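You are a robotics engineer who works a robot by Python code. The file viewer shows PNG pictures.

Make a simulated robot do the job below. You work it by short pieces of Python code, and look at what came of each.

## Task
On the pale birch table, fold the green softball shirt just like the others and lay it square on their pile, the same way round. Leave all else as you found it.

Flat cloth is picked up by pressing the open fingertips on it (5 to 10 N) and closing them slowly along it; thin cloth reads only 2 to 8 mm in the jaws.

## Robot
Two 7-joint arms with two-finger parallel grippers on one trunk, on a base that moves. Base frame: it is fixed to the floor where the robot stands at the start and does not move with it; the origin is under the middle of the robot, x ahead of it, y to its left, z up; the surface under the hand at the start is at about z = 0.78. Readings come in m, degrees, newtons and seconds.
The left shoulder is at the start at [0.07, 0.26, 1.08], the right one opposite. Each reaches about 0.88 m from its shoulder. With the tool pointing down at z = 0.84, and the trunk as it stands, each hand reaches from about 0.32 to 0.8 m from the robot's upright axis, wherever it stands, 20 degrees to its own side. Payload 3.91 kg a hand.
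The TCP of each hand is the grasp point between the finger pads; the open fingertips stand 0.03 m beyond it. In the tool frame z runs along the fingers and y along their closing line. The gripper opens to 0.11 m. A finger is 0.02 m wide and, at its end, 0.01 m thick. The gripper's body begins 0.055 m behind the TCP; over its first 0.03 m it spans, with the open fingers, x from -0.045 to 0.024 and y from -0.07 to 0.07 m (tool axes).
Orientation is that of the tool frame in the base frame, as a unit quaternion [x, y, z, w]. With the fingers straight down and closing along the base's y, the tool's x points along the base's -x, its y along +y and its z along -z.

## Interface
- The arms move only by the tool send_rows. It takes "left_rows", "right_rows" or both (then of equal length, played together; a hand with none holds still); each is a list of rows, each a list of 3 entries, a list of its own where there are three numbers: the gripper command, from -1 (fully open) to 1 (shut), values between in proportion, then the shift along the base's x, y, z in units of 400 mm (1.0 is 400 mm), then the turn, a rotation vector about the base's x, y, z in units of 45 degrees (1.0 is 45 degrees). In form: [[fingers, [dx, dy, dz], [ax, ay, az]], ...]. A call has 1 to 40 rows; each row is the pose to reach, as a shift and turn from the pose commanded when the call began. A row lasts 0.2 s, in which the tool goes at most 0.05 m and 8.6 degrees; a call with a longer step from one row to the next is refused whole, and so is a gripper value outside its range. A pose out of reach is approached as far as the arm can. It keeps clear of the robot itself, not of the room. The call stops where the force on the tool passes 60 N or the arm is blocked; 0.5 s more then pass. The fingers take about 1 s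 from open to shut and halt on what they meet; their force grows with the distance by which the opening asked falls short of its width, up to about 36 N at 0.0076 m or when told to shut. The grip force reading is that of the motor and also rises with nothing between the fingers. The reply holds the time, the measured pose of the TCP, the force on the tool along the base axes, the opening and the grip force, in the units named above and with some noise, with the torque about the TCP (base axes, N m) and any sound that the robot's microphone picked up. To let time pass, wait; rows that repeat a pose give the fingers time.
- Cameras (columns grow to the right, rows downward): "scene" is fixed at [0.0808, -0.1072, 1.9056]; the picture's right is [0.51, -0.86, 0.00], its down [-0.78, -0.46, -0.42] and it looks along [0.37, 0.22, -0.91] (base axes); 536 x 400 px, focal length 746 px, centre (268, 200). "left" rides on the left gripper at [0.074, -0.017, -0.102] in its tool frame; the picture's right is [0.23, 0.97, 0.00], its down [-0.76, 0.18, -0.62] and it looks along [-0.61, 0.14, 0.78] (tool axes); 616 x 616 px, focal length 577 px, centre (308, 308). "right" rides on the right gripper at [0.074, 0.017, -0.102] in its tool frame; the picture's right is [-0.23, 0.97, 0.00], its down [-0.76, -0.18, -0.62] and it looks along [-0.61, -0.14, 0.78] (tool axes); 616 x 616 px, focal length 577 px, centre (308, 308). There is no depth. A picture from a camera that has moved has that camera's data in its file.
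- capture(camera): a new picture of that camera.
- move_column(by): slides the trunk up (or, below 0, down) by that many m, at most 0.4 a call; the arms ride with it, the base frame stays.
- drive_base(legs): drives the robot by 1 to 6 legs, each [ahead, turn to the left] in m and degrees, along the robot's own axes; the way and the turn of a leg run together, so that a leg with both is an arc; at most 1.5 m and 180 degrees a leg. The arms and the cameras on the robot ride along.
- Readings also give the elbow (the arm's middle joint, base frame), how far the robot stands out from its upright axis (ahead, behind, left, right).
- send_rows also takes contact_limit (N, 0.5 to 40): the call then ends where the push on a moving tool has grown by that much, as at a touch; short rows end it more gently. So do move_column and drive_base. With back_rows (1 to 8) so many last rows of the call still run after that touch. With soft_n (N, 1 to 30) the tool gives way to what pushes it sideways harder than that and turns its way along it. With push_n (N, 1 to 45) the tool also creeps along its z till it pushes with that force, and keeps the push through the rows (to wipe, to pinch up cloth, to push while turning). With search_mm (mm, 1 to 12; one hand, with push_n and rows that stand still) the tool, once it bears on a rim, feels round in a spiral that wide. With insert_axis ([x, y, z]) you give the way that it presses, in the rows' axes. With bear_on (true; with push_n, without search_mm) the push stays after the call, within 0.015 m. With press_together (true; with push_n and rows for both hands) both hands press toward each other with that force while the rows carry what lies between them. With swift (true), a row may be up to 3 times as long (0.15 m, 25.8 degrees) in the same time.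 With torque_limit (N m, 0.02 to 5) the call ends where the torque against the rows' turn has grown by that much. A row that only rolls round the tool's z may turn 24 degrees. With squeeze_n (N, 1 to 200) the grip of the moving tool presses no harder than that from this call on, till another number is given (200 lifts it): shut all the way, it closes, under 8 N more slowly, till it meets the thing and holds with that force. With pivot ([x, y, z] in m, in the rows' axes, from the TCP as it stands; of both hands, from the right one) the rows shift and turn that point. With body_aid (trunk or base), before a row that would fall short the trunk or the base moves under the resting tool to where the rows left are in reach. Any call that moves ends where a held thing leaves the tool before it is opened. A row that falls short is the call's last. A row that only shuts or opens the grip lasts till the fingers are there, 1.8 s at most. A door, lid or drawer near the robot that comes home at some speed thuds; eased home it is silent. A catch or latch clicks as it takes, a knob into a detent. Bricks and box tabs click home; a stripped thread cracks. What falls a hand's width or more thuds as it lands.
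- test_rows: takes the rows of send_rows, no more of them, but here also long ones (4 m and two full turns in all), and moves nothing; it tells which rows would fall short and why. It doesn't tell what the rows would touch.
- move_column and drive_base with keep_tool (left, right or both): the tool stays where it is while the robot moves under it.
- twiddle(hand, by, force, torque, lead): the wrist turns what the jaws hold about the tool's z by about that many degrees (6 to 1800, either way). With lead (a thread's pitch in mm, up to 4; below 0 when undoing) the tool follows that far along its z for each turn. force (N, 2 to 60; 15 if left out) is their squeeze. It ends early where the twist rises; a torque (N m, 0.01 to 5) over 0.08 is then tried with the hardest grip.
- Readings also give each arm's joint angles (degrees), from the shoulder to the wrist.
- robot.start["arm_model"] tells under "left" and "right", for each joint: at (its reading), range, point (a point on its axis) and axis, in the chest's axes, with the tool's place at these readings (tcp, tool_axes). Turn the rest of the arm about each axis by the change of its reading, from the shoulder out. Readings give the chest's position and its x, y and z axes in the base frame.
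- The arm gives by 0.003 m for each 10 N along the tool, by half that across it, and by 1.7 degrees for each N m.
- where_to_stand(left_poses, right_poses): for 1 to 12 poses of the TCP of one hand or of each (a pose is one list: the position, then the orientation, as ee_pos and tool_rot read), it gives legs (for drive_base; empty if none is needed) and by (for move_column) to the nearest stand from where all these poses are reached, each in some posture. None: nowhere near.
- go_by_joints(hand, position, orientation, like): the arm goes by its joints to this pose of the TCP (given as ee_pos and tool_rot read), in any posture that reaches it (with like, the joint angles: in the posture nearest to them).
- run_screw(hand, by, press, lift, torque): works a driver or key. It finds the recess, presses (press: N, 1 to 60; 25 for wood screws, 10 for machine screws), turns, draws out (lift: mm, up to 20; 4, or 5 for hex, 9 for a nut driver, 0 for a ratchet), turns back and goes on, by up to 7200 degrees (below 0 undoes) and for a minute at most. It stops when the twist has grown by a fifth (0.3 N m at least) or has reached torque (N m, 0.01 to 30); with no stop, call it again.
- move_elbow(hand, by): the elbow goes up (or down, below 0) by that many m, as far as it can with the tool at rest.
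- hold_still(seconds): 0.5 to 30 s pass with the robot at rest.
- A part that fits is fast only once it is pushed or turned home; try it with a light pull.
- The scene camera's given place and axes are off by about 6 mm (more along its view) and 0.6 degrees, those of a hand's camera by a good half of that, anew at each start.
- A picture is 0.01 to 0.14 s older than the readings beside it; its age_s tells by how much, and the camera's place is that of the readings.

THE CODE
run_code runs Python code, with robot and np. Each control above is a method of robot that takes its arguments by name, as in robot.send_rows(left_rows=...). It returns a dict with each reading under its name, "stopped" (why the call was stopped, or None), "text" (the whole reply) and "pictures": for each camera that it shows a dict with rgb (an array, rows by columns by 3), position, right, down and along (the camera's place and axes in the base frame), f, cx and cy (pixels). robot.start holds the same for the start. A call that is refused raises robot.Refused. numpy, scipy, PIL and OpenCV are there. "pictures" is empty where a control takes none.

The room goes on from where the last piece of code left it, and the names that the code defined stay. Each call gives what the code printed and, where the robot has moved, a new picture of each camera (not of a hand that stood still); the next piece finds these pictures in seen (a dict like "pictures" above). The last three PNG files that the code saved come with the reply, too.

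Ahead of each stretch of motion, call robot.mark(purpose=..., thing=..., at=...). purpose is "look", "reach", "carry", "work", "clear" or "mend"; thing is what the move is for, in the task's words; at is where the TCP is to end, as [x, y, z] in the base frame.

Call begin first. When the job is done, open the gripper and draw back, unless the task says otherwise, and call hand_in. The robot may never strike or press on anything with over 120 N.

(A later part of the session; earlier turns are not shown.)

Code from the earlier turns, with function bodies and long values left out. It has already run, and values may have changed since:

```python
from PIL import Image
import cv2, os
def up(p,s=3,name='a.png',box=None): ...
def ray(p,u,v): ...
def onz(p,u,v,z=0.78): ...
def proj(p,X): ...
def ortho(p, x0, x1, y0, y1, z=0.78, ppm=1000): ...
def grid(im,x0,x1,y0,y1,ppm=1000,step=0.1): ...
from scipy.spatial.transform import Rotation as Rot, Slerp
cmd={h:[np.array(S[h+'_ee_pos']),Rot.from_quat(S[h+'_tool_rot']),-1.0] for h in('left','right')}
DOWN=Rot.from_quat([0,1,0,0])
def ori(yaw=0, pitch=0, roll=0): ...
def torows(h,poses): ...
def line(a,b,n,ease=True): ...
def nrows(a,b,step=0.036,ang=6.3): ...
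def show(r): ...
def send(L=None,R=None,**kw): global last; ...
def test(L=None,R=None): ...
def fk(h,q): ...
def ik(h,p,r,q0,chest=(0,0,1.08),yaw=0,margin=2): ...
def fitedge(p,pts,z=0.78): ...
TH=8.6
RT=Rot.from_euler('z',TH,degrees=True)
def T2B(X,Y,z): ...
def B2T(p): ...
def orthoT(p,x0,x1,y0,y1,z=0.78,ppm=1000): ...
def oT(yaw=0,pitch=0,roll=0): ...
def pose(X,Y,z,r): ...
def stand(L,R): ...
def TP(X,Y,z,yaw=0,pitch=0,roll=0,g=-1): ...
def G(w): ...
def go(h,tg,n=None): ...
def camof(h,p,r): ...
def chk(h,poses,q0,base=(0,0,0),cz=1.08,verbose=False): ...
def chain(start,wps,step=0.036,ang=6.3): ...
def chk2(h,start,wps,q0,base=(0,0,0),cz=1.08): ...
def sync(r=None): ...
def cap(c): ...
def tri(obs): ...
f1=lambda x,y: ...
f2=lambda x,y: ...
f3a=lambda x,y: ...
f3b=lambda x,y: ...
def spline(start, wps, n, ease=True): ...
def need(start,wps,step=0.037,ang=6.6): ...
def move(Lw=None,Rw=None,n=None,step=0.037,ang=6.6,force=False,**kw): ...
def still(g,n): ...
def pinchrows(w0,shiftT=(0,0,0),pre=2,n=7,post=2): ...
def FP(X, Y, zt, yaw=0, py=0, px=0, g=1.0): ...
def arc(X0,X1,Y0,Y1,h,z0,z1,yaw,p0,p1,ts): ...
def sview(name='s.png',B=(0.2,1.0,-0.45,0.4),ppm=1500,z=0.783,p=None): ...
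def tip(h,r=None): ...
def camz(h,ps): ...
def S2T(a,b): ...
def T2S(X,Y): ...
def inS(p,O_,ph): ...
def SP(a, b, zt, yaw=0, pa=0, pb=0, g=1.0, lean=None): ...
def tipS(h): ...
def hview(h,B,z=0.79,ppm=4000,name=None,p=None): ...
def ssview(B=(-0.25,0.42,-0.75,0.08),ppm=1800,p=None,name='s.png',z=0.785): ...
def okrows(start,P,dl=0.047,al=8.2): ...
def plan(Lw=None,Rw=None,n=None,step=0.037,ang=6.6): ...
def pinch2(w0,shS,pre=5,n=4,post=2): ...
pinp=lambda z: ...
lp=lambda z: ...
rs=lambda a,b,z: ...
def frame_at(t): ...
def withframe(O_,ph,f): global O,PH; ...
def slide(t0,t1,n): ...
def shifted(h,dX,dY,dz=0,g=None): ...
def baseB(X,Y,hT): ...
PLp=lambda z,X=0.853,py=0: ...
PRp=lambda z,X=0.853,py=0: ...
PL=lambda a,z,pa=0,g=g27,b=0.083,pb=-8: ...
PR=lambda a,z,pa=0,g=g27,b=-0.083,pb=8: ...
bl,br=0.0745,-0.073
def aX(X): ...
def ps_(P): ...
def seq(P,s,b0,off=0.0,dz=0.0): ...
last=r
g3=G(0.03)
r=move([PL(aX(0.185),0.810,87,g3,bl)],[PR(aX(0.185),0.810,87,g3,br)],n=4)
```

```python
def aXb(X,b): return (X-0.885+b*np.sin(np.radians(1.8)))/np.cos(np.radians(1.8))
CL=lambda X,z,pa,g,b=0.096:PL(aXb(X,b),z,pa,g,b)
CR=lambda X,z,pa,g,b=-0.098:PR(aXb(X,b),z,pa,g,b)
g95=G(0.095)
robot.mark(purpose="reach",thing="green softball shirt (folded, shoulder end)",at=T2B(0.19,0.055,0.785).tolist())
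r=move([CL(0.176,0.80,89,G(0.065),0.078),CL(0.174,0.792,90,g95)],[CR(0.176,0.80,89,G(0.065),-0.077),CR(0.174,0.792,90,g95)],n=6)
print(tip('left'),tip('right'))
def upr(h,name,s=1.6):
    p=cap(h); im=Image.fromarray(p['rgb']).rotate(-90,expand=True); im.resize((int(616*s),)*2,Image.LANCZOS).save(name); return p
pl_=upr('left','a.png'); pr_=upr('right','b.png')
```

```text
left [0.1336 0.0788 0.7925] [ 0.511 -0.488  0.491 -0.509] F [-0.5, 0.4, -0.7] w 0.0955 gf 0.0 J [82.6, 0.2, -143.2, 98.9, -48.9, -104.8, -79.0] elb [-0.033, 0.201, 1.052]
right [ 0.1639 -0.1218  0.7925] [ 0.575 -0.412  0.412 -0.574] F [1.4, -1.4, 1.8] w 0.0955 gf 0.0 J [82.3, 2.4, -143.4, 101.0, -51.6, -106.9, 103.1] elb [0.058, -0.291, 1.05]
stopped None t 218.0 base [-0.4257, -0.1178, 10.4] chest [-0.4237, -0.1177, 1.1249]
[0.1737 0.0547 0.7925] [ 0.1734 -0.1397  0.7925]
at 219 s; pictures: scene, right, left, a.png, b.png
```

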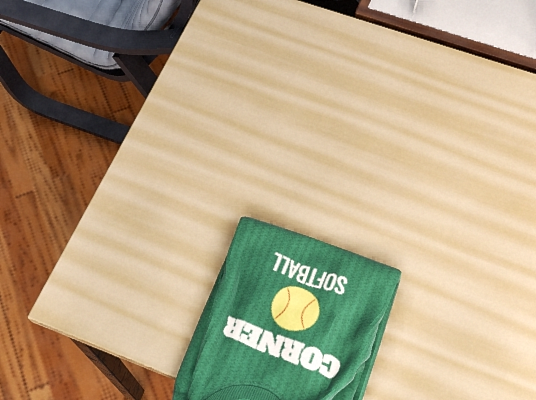

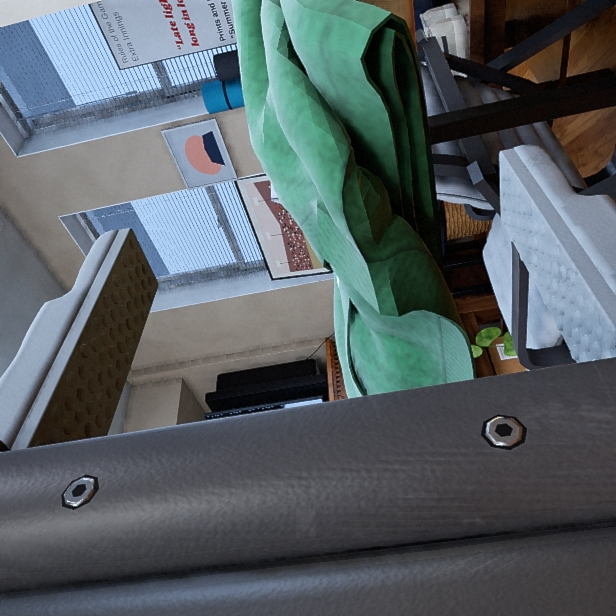

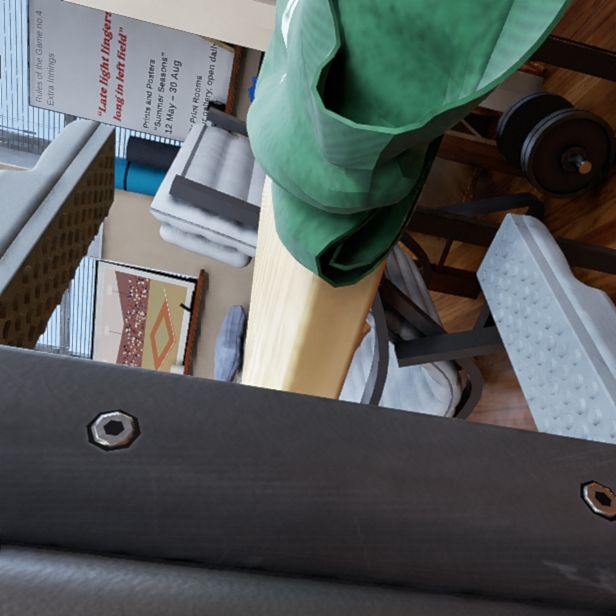

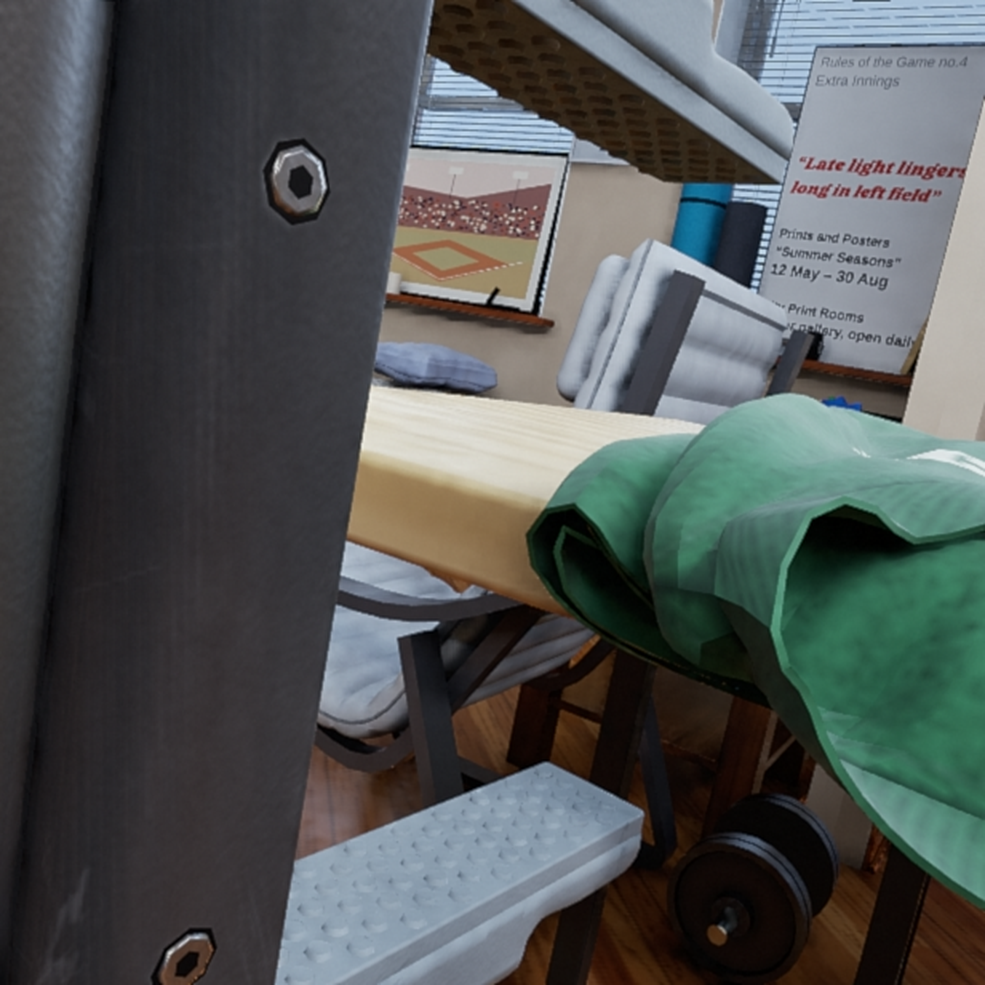

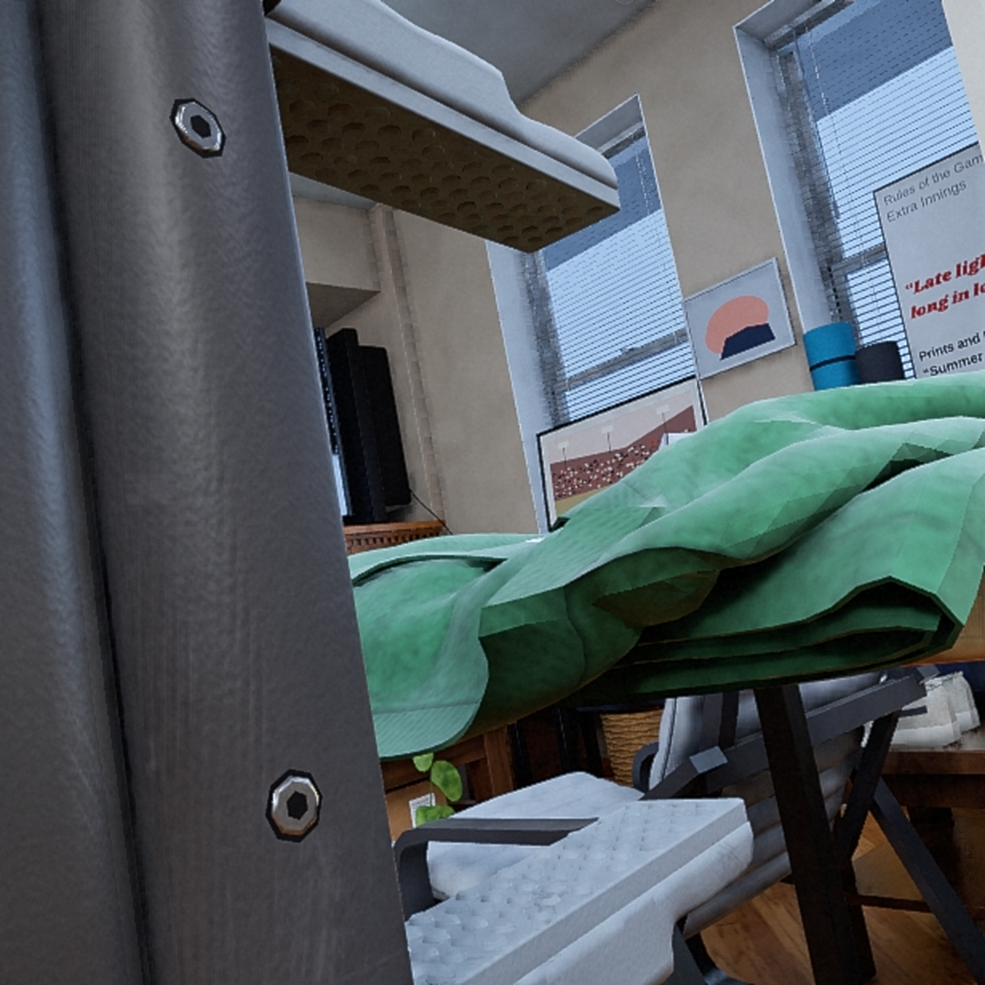

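```python
pl0,pr0=pl_,pr_
g8=G(0.082)
r=move([CL(0.2185,0.79,90,g8,0.094)],[CR(0.2185,0.79,90,g8,-0.096)],n=4)
print(tip('left'),tip('right'))
pl_=upr('left','a.png'); pr_=upr('right','b.png')
```

```text
left [0.178  0.0844 0.7899] [ 0.512 -0.487  0.489 -0.511] F [-0.5, 0.3, -0.6] w 0.0814 gf 0.2 J [82.0, -6.3, -146.5, 86.3, -69.6, -96.1, -54.5] elb [-0.03, 0.16, 1.047]
right [ 0.2081 -0.1119  0.7904] [ 0.574 -0.413  0.414 -0.573] F [1.4, -1.6, 1.4] w 0.0814 gf 0.1 J [82.6, -3.5, -146.7, 89.6, -67.7, -98.5, 123.7] elb [0.049, -0.255, 1.05]
stopped None t 220.4 base [-0.4257, -0.1178, 10.4] chest [-0.4235, -0.1177, 1.1243]
[0.2185 0.0537 0.7899] [ 0.2186 -0.1366  0.7904]
at 220 s; pictures: scene, right, left, a.png, b.png
```

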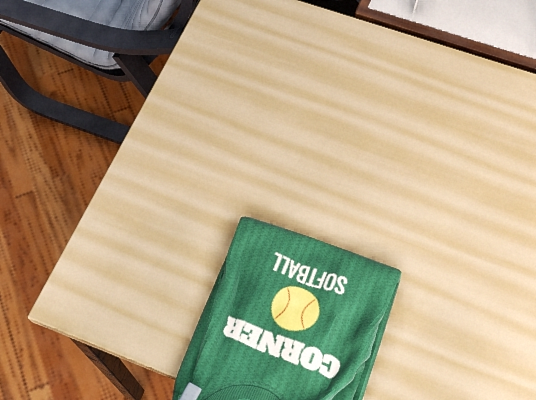

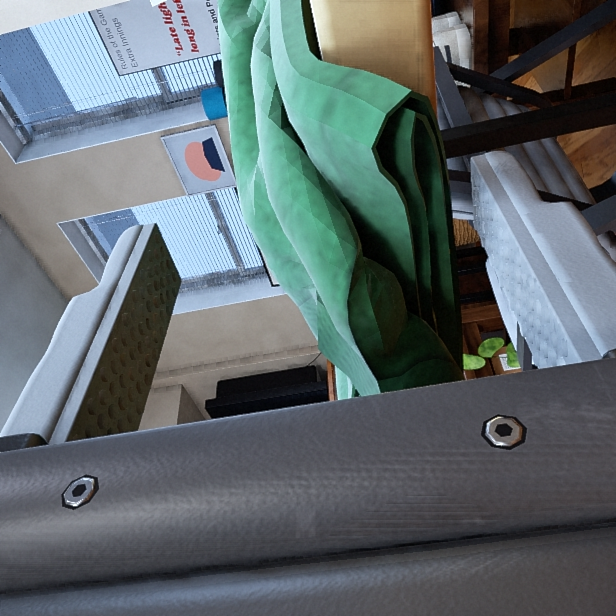

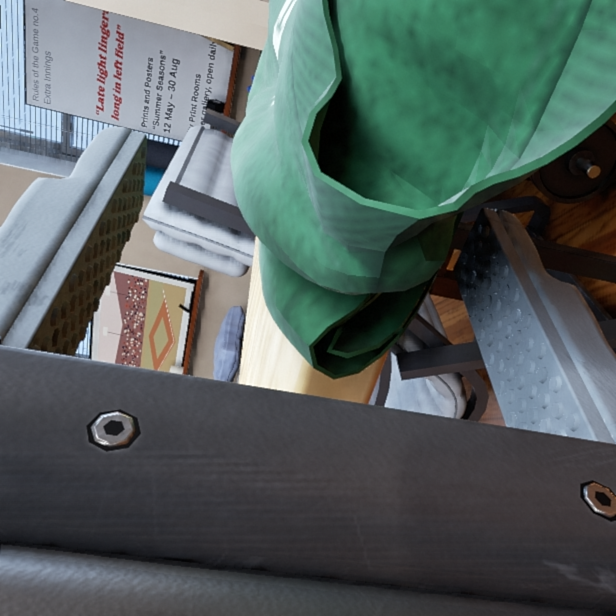

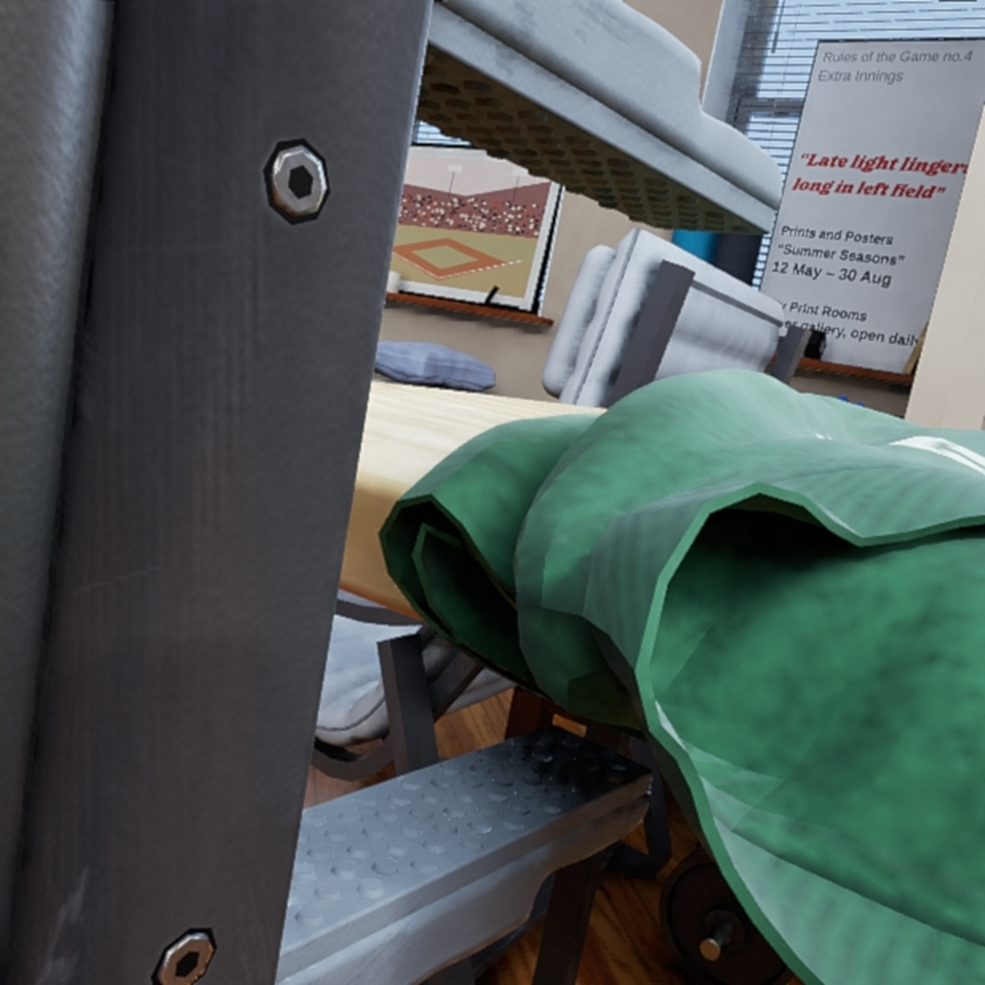

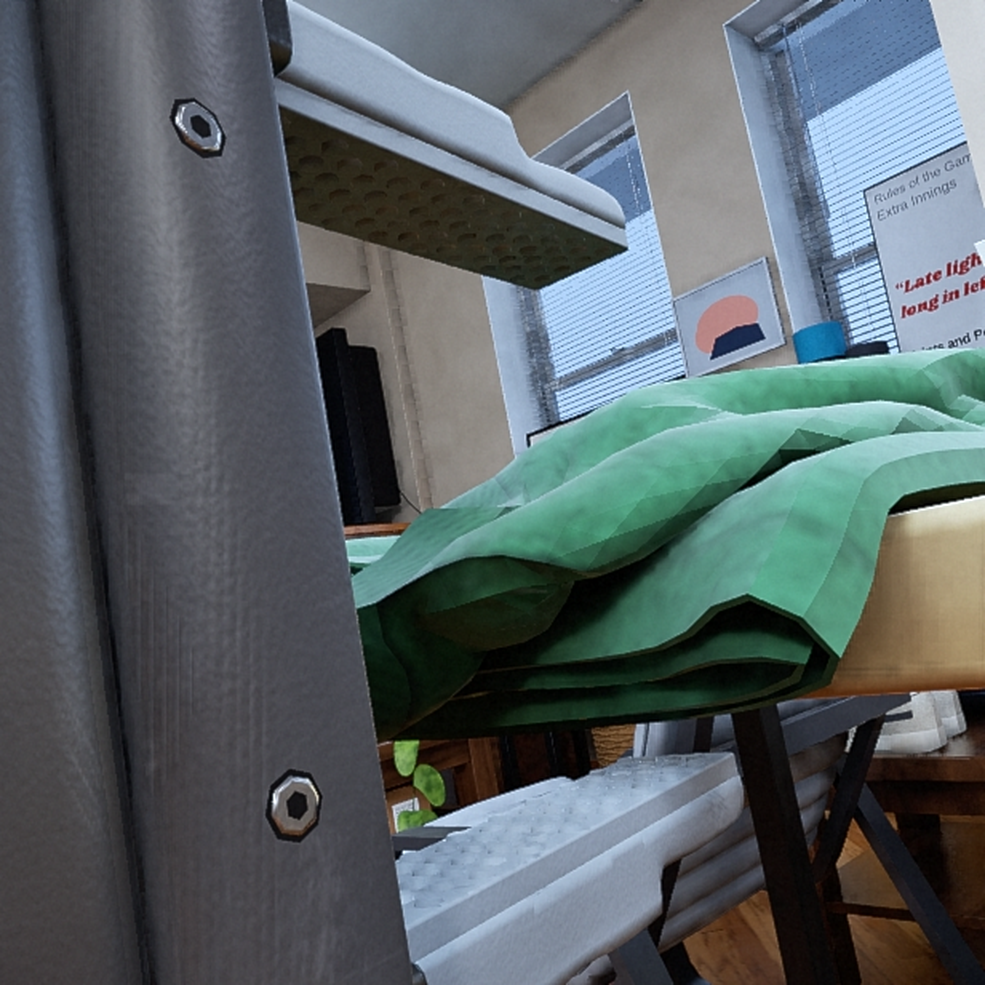

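```python
print('R flap top',tri([(pr0,(362,58)),(pr_,(373,146))]))
print('R hem outer',tri([(pr0,(392,14)),(pr_,(411,91))]))
print('R hem outer2',tri([(pr0,(403,18)),(pr_,(427,97))]))
print('R shoulder',tri([(pr0,(352,166)),(pr_,(361,252))]))
print('L hem outer',tri([(pl0,(335,286)),(pl_,(334,378))]))
print('L hem top',tri([(pl0,(316,268)),(pl_,(311,346))]))
print('L collar',tri([(pl0,(393,133)),(pl_,(421,217))]))
print('L shoulder',tri([(pl0,(364,210)),(pl_,(379,278))]))
def onY(p,u,v,Y):
    o=B2T(np.array(p['position'])); d=B2T(ray(p,u,v)); return np.round(o+d*(Y-o[1])/d[1],4)
def curve(p,pts,c):
    im=p['rgb'].copy()
    for q,col in zip(pts,c):
        u=proj(p,T2B(*q)); cv2.circle(im,(int(u[0]),int(u[1])),3,col,-1)
    return im
# hem underside at the fingers' lateral place, seen in two views
for Y in(-0.147,-0.137,-0.127):
    print(Y,[onY(pr_,*uv,Y) for uv in((446,150),(453,200),(457,250),(460,300))],[onY(pr0,*uv,Y) for uv in((427,100),(432,150),(435,200))])
print(test([CL(0.2185,0.785,108,G(0.07),0.094)],[CR(0.2185,0.785,108,G(0.07),-0.096)]))
```

```text
R flap top (array([ 0.2041, -0.1641,  0.7713]), [[0.1, -0.0], [-0.1, 0.1]])
R hem outer (array([ 0.2111, -0.1702,  0.7618]), [[0.0, 0.0], [0.0, 0.0]])
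R hem outer2 (array([ 0.2078, -0.17  ,  0.7593]), [[0.6, -0.3], [-0.8, 0.4]])
R shoulder (array([ 0.2198, -0.121 ,  0.7793]), [[1.3, -0.1], [-1.5, 0.2]])
L hem outer (array([0.1891, 0.0811, 0.7773]), [[-0.5, -0.0], [0.6, 0.0]])
L hem top (array([0.2063, 0.0851, 0.7817]), [[-0.4, -0.0], [0.4, 0.0]])
L collar (array([0.1602, 0.0251, 0.7805]), [[1.0, -0.4], [-1.5, 0.5]])
L shoulder (array([0.206 , 0.0609, 0.7708]), [[2.8, -0.6], [-3.6, 0.7]])
-0.147 [array([ 0.2217, -0.147 ,  0.7538]), array([ 0.2028, -0.147 ,  0.756 ]), array([ 0.1872, -0.147 ,  0.7584]), array([ 0.1739, -0.147 ,  0.7606])] [array([ 0.206 , -0.147 ,  0.7553]), array([ 0.1824, -0.147 ,  0.7583]), array([ 0.163 , -0.147 ,  0.7611])]
-0.137 [array([ 0.2358, -0.137 ,  0.7514]), array([ 0.2148, -0.137 ,  0.7539]), array([ 0.1973, -0.137 ,  0.7566]), array([ 0.1825, -0.137 ,  0.7591])] [array([ 0.2229, -0.137 ,  0.753 ]), array([ 0.1966, -0.137 ,  0.7563]), array([ 0.175 , -0.137 ,  0.7595])]
-0.127 [array([ 0.25  , -0.127 ,  0.7491]), array([ 0.2267, -0.127 ,  0.7518]), array([ 0.2074, -0.127 ,  0.7548]), array([ 0.191 , -0.127 ,  0.7575])] [array([ 0.2397, -0.127 ,  0.7508]), array([ 0.2107, -0.127 ,  0.7544]), array([ 0.187 , -0.127 ,  0.7579])]
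every row is in reach
at 220 s; pictures: scene
```

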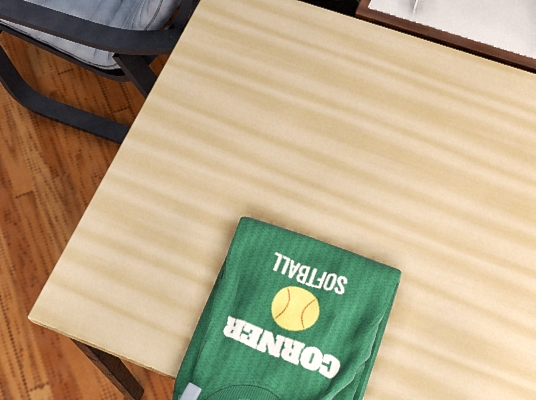

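```python
def zoom(p,box,s=4):
    im=Image.fromarray(p['rgb']).crop(box).resize(((box[2]-box[0])*s,(box[3]-box[1])*s),Image.BICUBIC)
    a=np.array(im).astype(float); a=(255*(a/255)**0.6).astype(np.uint8).copy()
    for u in range((box[0]//20+1)*20,box[2],20):
        cv2.line(a,((u-box[0])*s+s//2,0),((u-box[0])*s+s//2,8),(255,255,0),1); cv2.putText(a,str(u),((u-box[0])*s-12,22),0,0.4,(255,0,0),1)
    for v in range((box[1]//20+1)*20,box[3],20):
        cv2.line(a,(0,(v-box[1])*s+s//2),(8,(v-box[1])*s+s//2),(255,255,0),1); cv2.putText(a,str(v),(10,(v-box[1])*s+5),0,0.4,(255,0,0),1)
    return a
Image.fromarray(np.hstack([zoom(pr0,(280,0,470,330),3),zoom(pr_,(290,70,480,400),3)])).save('a.png')
Image.fromarray(np.hstack([zoom(pl0,(260,60,470,330),3),zoom(pl_,(260,130,470,400),3)])).save('b.png')
```

```text
at 220 s; pictures: a.png, b.png
```

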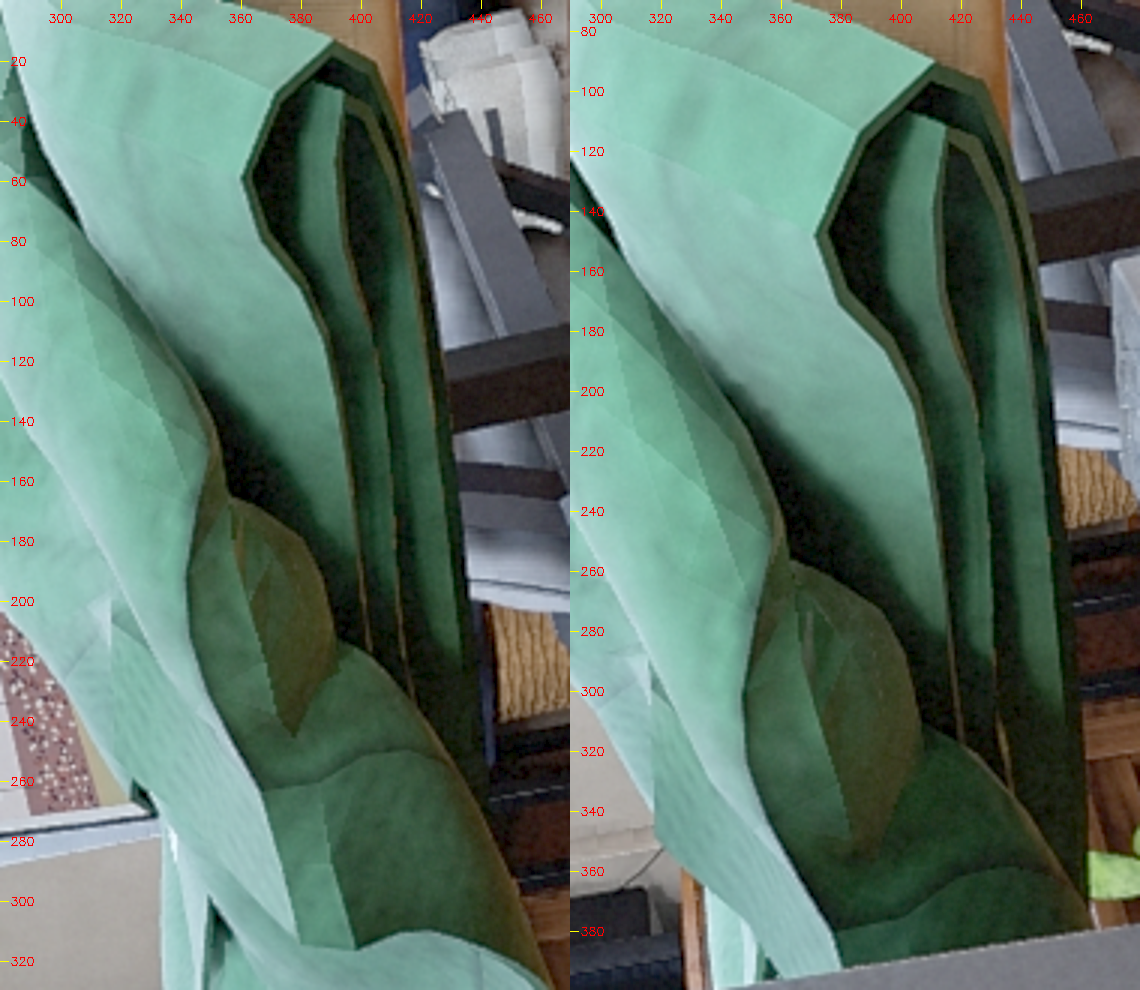

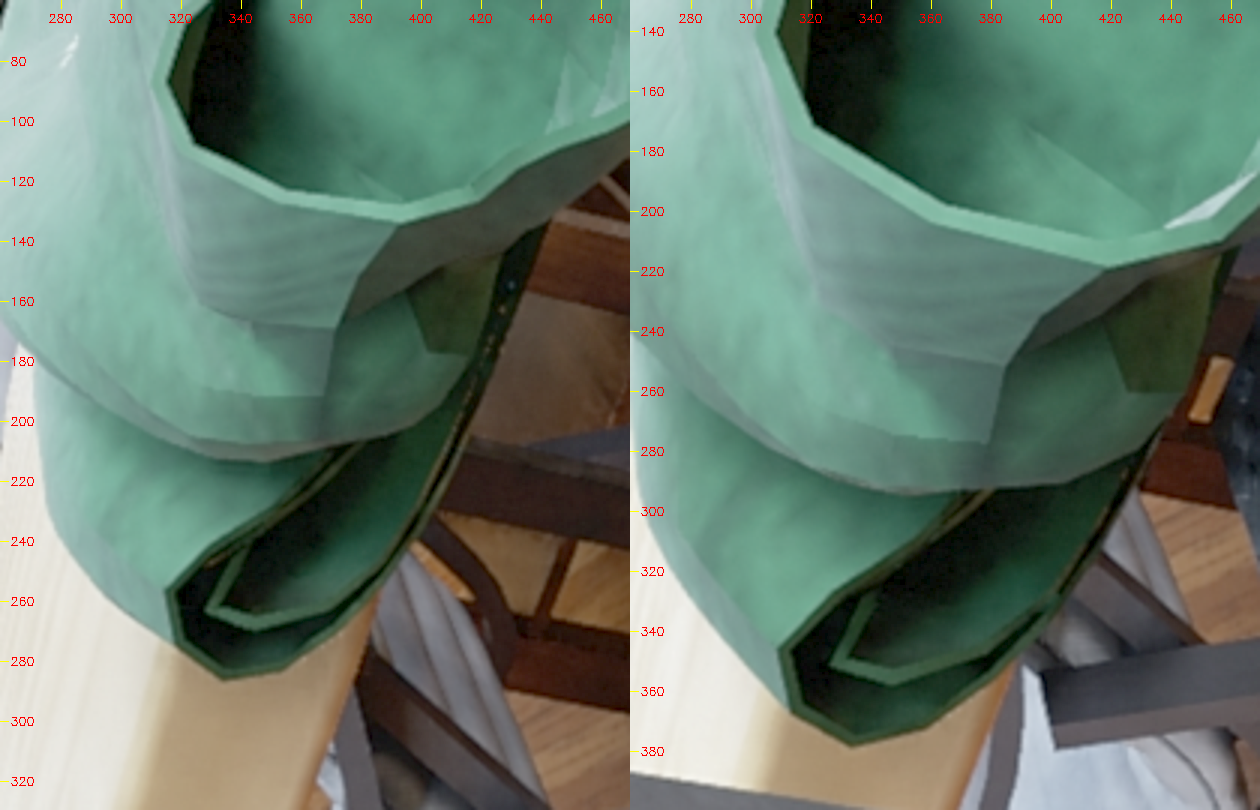

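```python
print('R shoulder corner',tri([(pr0,(343,191)),(pr_,(348,298))]))
print('R shoulder side',tri([(pr0,(349,146)),(pr_,(357,243))]))
print('R flap tip',tri([(pr0,(378,245)),(pr_,(387,356))]))
print('R collar seam',tri([(pr0,(368,263)),(pr_,(378,380))]))
print('R ridge',tri([(pr0,(317,203)),(pr_,(317,295))]))
print('R hem',tri([(pr0,(391,13)),(pr_,(411,91))]),tri([(pr0,(405,20)),(pr_,(427,97))]),tri([(pr0,(394,30)),(pr_,(415,112))]))
print('L collar tip',tri([(pl0,(393,133)),(pl_,(418,218))]))
print('L seam',tri([(pl0,(372,168)),(pl_,(384,250))]),tri([(pl0,(369,191)),(pl_,(379,277))]))
print('L flap',tri([(pl0,(402,176)),(pl_,(425,259))]),tri([(pl0,(415,178)),(pl_,(443,261))]))
print('L hem',tri([(pl0,(334,286)),(pl_,(334,378))]),tri([(pl0,(356,283)),(pl_,(359,372))]),tri([(pl0,(328,262)),(pl_,(326,351))]),tri([(pl0,(315,256)),(pl_,(309,346))]))
```

```text
R shoulder corner (array([ 0.194 , -0.1314,  0.783 ]), [[0.1, 0.0], [-0.0, 0.0]])
R shoulder side (array([ 0.203 , -0.1399,  0.7788]), [[0.7, -0.0], [-0.8, 0.1]])
R flap tip (array([ 0.1901, -0.1113,  0.7763]), [[-1.2, 0.1], [1.6, -0.1]])
R collar seam (array([ 0.1838, -0.1105,  0.7799]), [[-0.0, 0.0], [0.1, 0.0]])
R ridge (array([ 0.2133, -0.1139,  0.7934]), [[0.4, 0.0], [-0.4, 0.0]])
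R hem (array([ 0.2088, -0.1715,  0.7621]), [[0.4, -0.1], [-0.4, 0.2]]) (array([ 0.2125, -0.1673,  0.7585]), [[0.0, 0.0], [0.1, 0.0]]) (array([ 0.2064, -0.1682,  0.762 ]), [[0.5, -0.2], [-0.6, 0.2]])
L collar tip (array([0.1602, 0.0253, 0.7807]), [[-0.0, 0.0], [-0.0, 0.0]])
L seam (array([0.1745, 0.0381, 0.78  ]), [[-0.5, 0.1], [0.6, -0.1]]) (array([0.1761, 0.0446, 0.7787]), [[-0.7, 0.1], [0.8, -0.1]])
L flap (array([0.1753, 0.0386, 0.7717]), [[-0.2, 0.1], [0.2, -0.1]]) (array([0.1756, 0.0385, 0.7681]), [[0.1, -0.0], [-0.1, 0.0]])
L hem (array([0.1891, 0.0812, 0.7775]), [[-0.0, 0.0], [-0.0, 0.0]]) (array([0.1925, 0.0805, 0.7705]), [[-1.1, 0.0], [1.3, -0.0]]) (array([0.1886, 0.0732, 0.7815]), [[-0.2, 0.0], [0.1, 0.0]]) (array([0.1861, 0.0709, 0.7862]), [[-0.3, -0.0], [0.3, 0.0]])
at 220 s; pictures: none, as the robot has not moved
```

```python
bL,bR=0.0845,-0.0825
def sc(C,b,b0): return [C(0.2185,0.757+0.036,90,G(0.072),b),C(0.209,0.776+0.023,90,G(0.046),b),C(0.2185,0.779+0.018,90,G(0.036),b)]
r=move(sc(CL,bL,0.094),sc(CR,bR,-0.096),n=9)
print(tip('left'),tip('right'))
pl_=upr('left','a.png'); pr_=upr('right','b.png')
```

```text
left [0.1792 0.075  0.7976] [-0.51   0.488 -0.491  0.51 ] F [-0.4, 0.3, -0.4] w 0.0354 gf 0.1 J [82.5, -6.3, -144.5, 86.9, -70.5, -96.2, -55.6] elb [-0.03, 0.159, 1.05]
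right [ 0.2058 -0.0983  0.7972] [ 0.575 -0.414  0.414 -0.572] F [1.4, -1.4, 1.4] w 0.0359 gf 0.1 J [82.9, -3.9, -144.3, 89.8, -67.9, -97.9, 121.4] elb [0.049, -0.251, 1.053]
stopped None t 223.0 base [-0.4257, -0.1178, 10.4] chest [-0.4235, -0.1178, 1.1244]
[0.2182 0.0441 0.7977] [ 0.2184 -0.1229  0.7971]
at 223 s; pictures: scene, right, left, a.png, b.png
```

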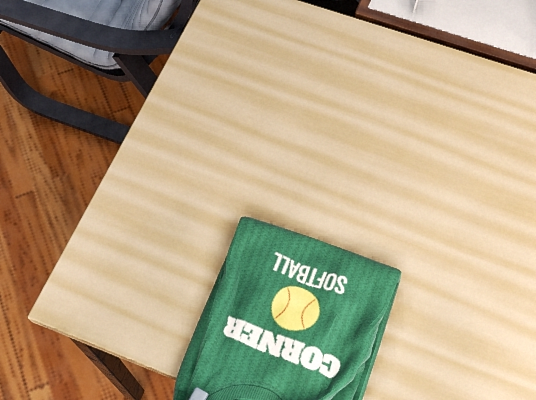

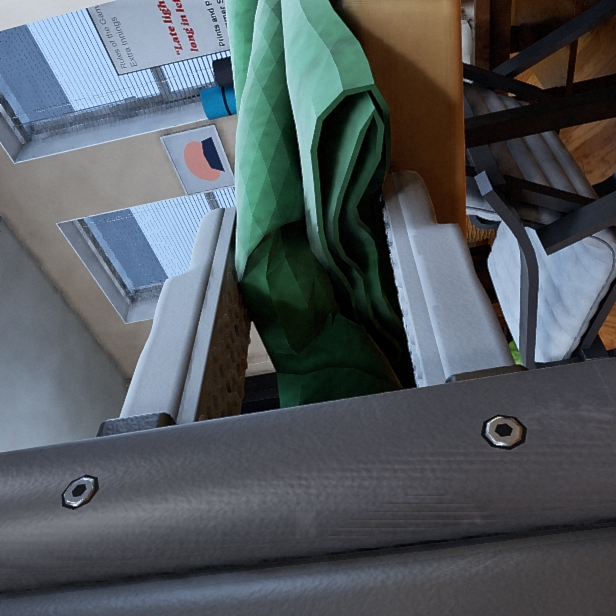

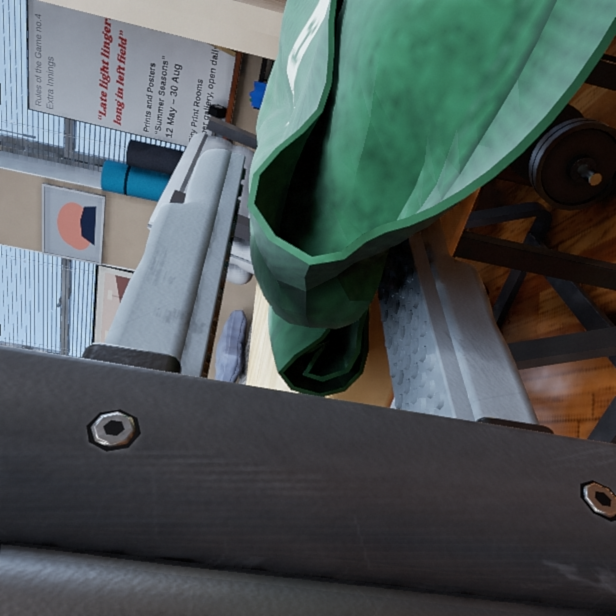

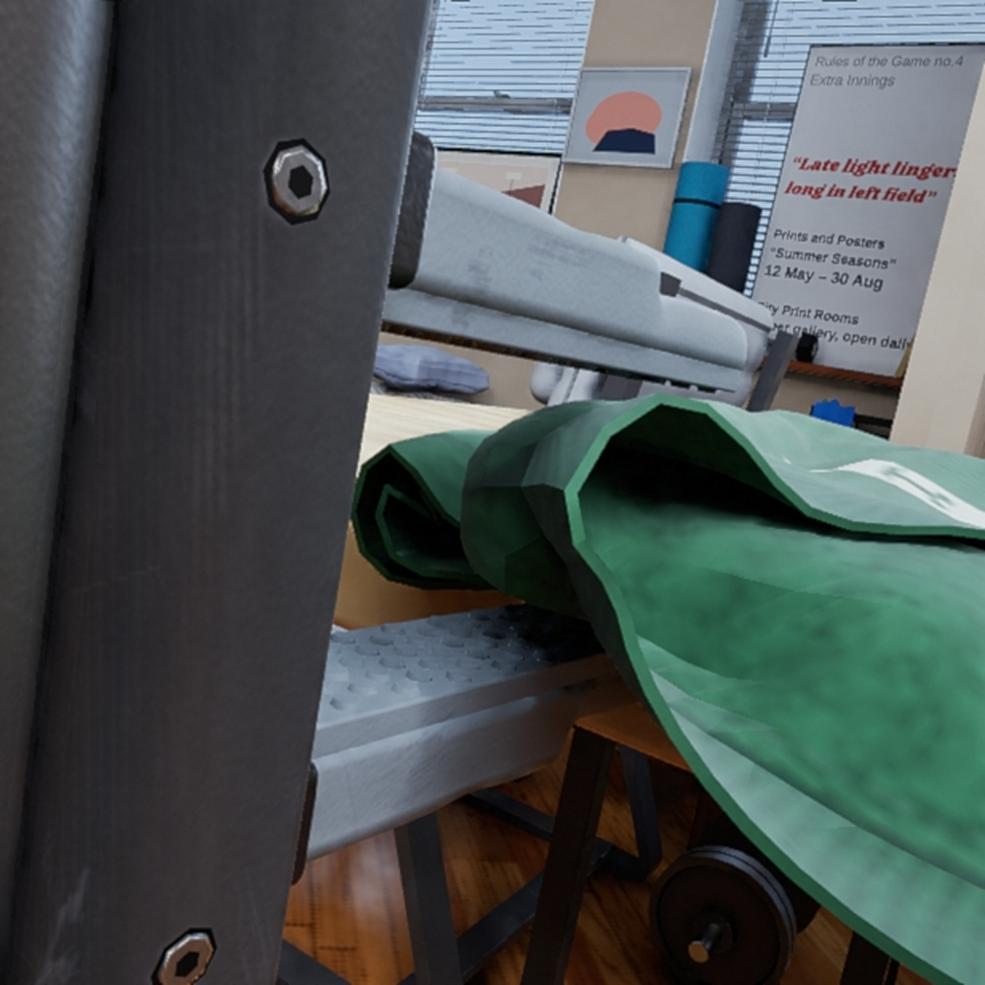

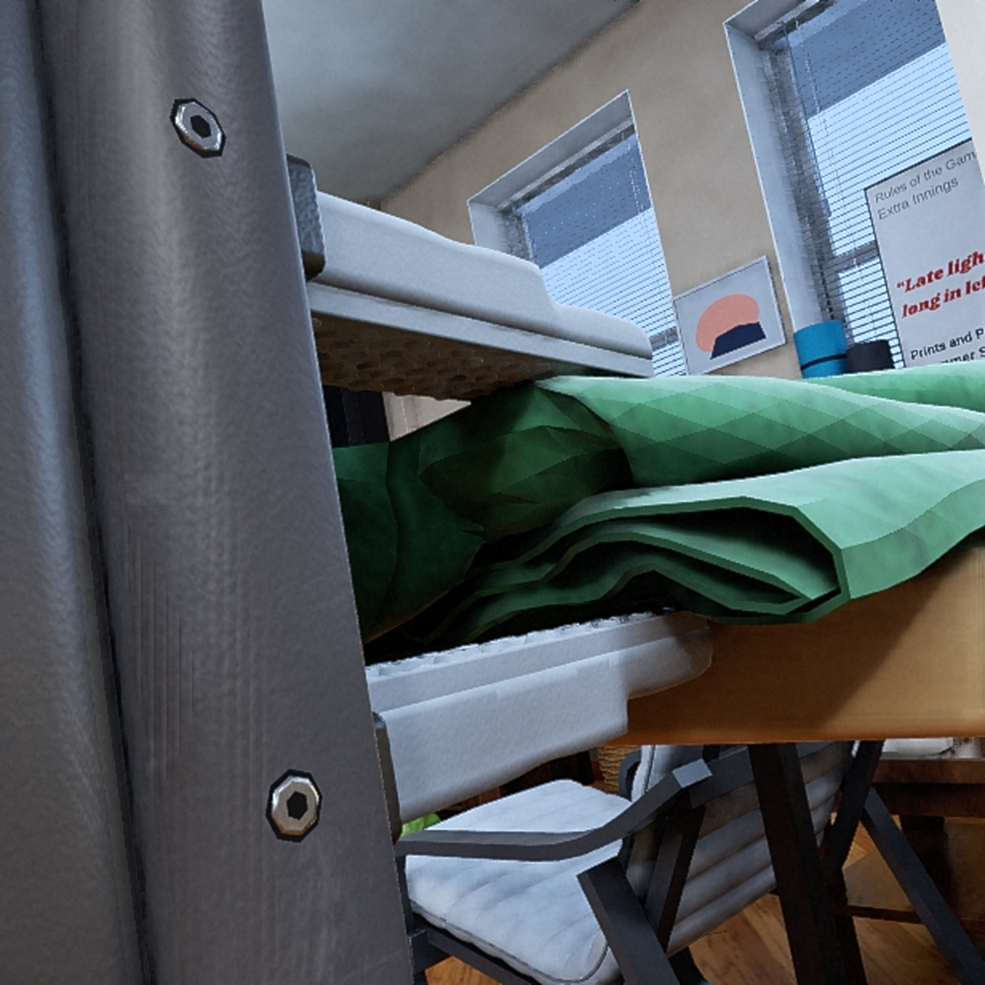

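```python
def cl(C,b): return [C(0.219,0.793,90,G(0.027),b),C(0.219,0.789,90,G(0.018),b),C(0.219,0.786,90,G(0.008),b),C(0.219,0.786,90,1,b),C(0.219,0.786,90,1,b)]
r=send(cl(CL,bL),cl(CR,bR),squeeze_n=20); show(r)
pl_=upr('left','a.png'); pr_=upr('right','b.png')
```

```text
left [0.1796 0.075  0.7865] [-0.509  0.488 -0.492  0.51 ] F [-0.4, 0.4, -0.2] w 0.0077 gf 19.5 J [81.5, -7.8, -147.1, 84.7, -69.3, -95.3, -54.4] elb [-0.031, 0.149, 1.043]
right [ 0.2065 -0.0984  0.786 ] [ 0.575 -0.413  0.414 -0.572] F [1.2, -1.4, 2.1] w 0.0073 gf 20.3 J [82.0, -5.4, -146.8, 87.8, -66.7, -97.0, 122.6] elb [0.045, -0.243, 1.047]
stopped None t 225.1 base [-0.4257, -0.1178, 10.4] chest [-0.4236, -0.1177, 1.1244]
at 226 s; pictures: scene, right, left, a.png, b.png
```

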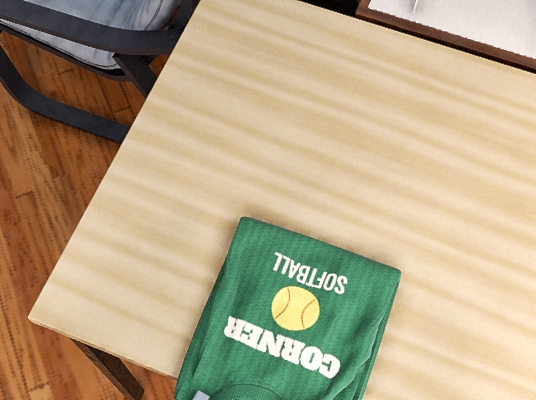

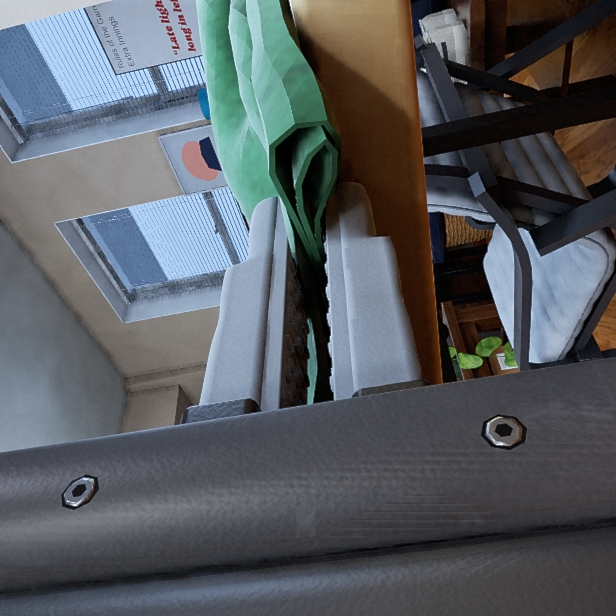

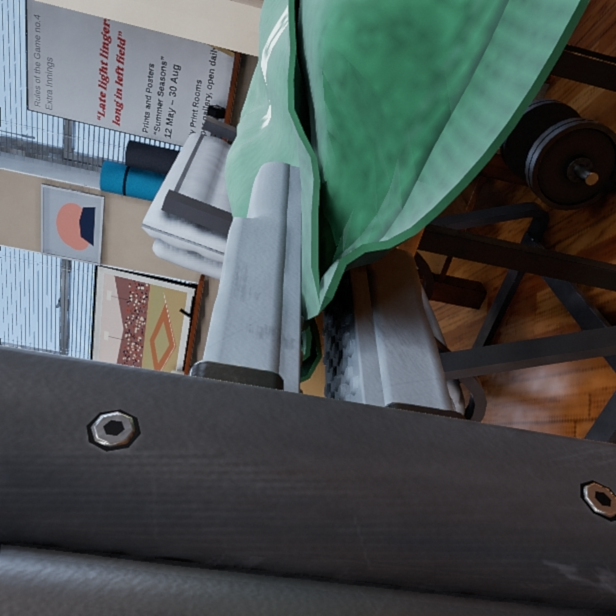

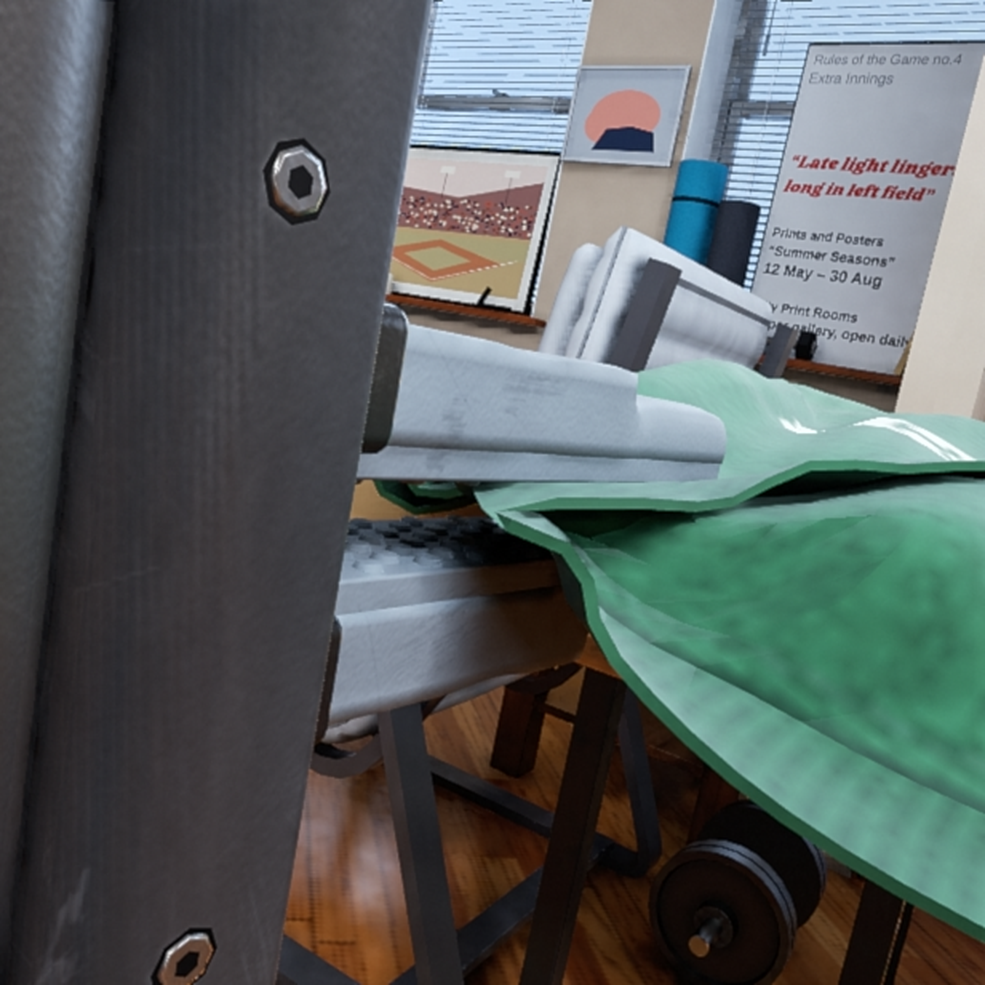

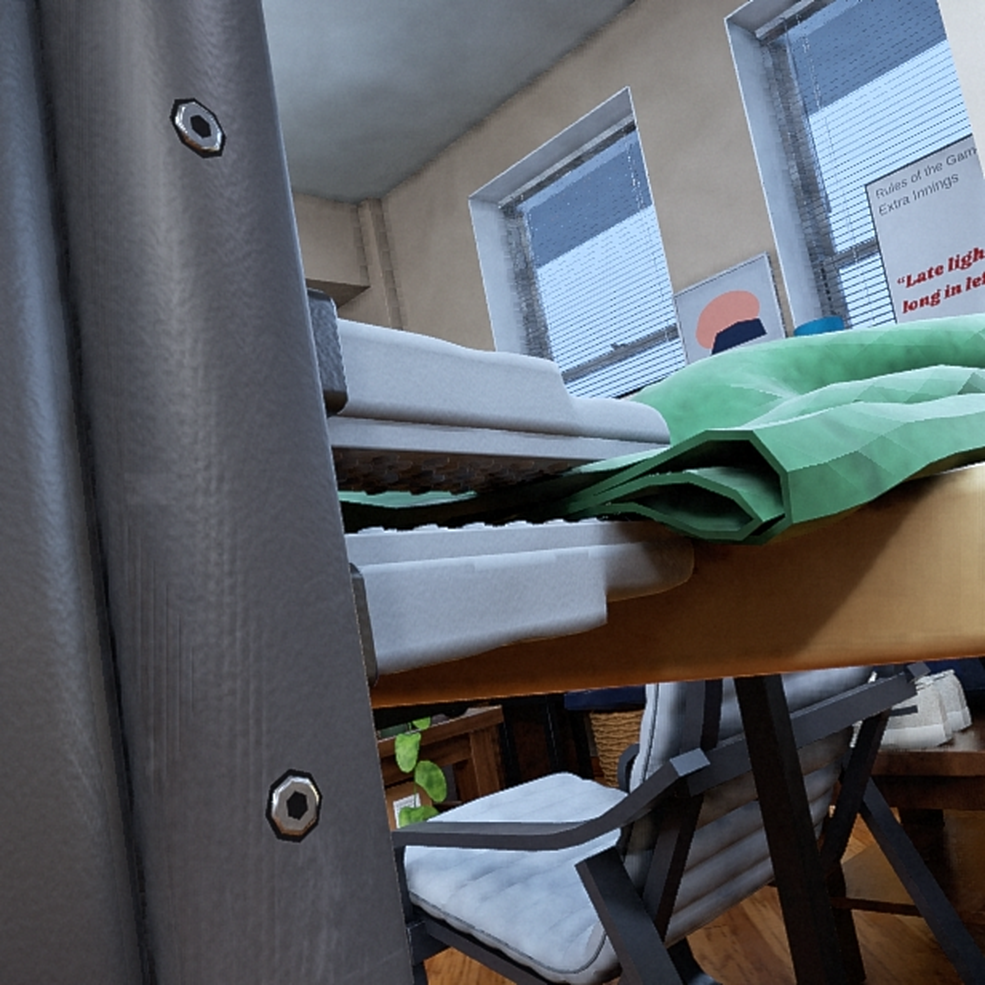

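```python
sync(); cmd['left'][2]=1; cmd['right'][2]=1
PO=np.array([0.925,-0.646]); PPH=1.3
def PP(X,z,lean,side,g=1,db=0.0,yaw=-0.3,half=0.0835):
    # pose over the pile; X = fingertip X', hands straddle the pile's axis
    Yc=PO[1]+(X-PO[0])*np.tan(np.radians(PPH))+db
    s=1 if side=='left' else -1
    Rz=Rot.from_euler('z',yaw,degrees=True); d=Rz.apply([0,s*half,0])
    r=RT*Rot.from_euler('z',1.8+yaw,degrees=True)*Rot.from_euler('y',-lean,degrees=True)*Rot.from_euler('x',-8*s,degrees=True)*Rot.from_euler('z',90,degrees=True)*DOWN
    return (T2B(X+d[0],Yc+d[1],z)-r.apply([0,0,0.03]),r,g)
def emu(P,st):
    Xs,Ys,hs,czs=st; x,y,h=last['robot x, y, heading']; cz=last['chest position'][2]
    Rr=Rot.from_euler('z',h-(hs+TH),degrees=True); o=T2B(Xs,Ys,0)
    return (Rr.apply(P[0]-o)+np.array([x,y,cz-czs]),Rr*P[1],P[2])
lay=[(0.92,1.16,55),(0.92,1.10,55),(0.80,0.99,60),(0.70,0.90,68),(0.632,0.85,75),(0.56,0.86,75)]
liftL=[CL(0.24,0.88,80,1,bL),CL(0.30,1.05,60,1,bL)]; liftR=[CR(0.24,0.88,80,1,bR),CR(0.30,1.05,60,1,bR)]
print(test(liftL,liftR))
import re
def short(t):
    return 'OK' if t.startswith('every') else ' | '.join(re.sub(r'; (another|with body).*','',l).replace(' hand would fall short','').replace(' (1 is at the shoulder)','') for l in t.split('\n'))
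for st in [(0.02,-0.55,-5,1.2),(0.02,-0.55,-5,1.125),(0.02,-0.50,-12,1.2),(0.05,-0.45,-15,1.2),(0.05,-0.40,-20,1.2),(0.08,-0.35,-25,1.2),(0.10,-0.45,-15,1.2),(0.10,-0.45,-15,1.3)]:
    L=liftL+[emu(PP(*w,'left'),st) for w in lay]; R=liftR+[emu(PP(*w,'right'),st) for w in lay]
    print(st,short(test(L,R)))
```

```text
every row is in reach
(0.02, -0.55, -5, 1.2) OK
(0.02, -0.55, -5, 1.125) left: row 3, 4, 7, 8 (row 3: joint 3 at its end; short by 0.014 m and 1.0 degrees | right: row 3 (row 3: joint 3 at its end; short by 0.008 m and 0.0 degrees
(0.02, -0.5, -12, 1.2) right: row 3, 4 (row 3: joint 3 at its end; short by 0.021 m and 1.0 degrees
(0.05, -0.45, -15, 1.2) left: row 7, 8 (row 7: joint 2, 3, 5 at its end; short by 0.056 m and 5.0 degrees; the last pose is in reach with the trunk moved by 0.1 m | right: row 3, 4 (row 3: joint 3 at its end; short by 0.006 m and 1.0 degrees
(0.05, -0.4, -20, 1.2) left: row 7, 8 (row 7: joint 2, 3, 5 at its end; short by 0.056 m and 5.0 degrees; the last pose is in reach with the trunk moved by 0.15 m | right: row 3, 4 (row 3: joint 3 at its end; short by 0.031 m and 3.0 degrees
(0.08, -0.35, -25, 1.2) left: row 7, 8 (row 7: joint 2, 5 at its end; short by 0.082 m and 7.0 degrees; the last pose is in reach with the trunk moved by 0.15 m | right: row 3, 4 (row 3: joint 3 at its end; short by 0.032 m and 4.0 degrees
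(0.1, -0.45, -15, 1.2) left: row 6, 7, 8 (row 6: joint 2, 5 at its end; short by 0.013 m and 1.0 degrees; the last pose is in reach with the trunk moved by 0.1 m
(0.1, -0.45, -15, 1.3) left: row 7, 8 (row 7: joint 2, 3, 5 at its end; short by 0.088 m and 8.0 degrees
at 226 s; pictures: scene
```

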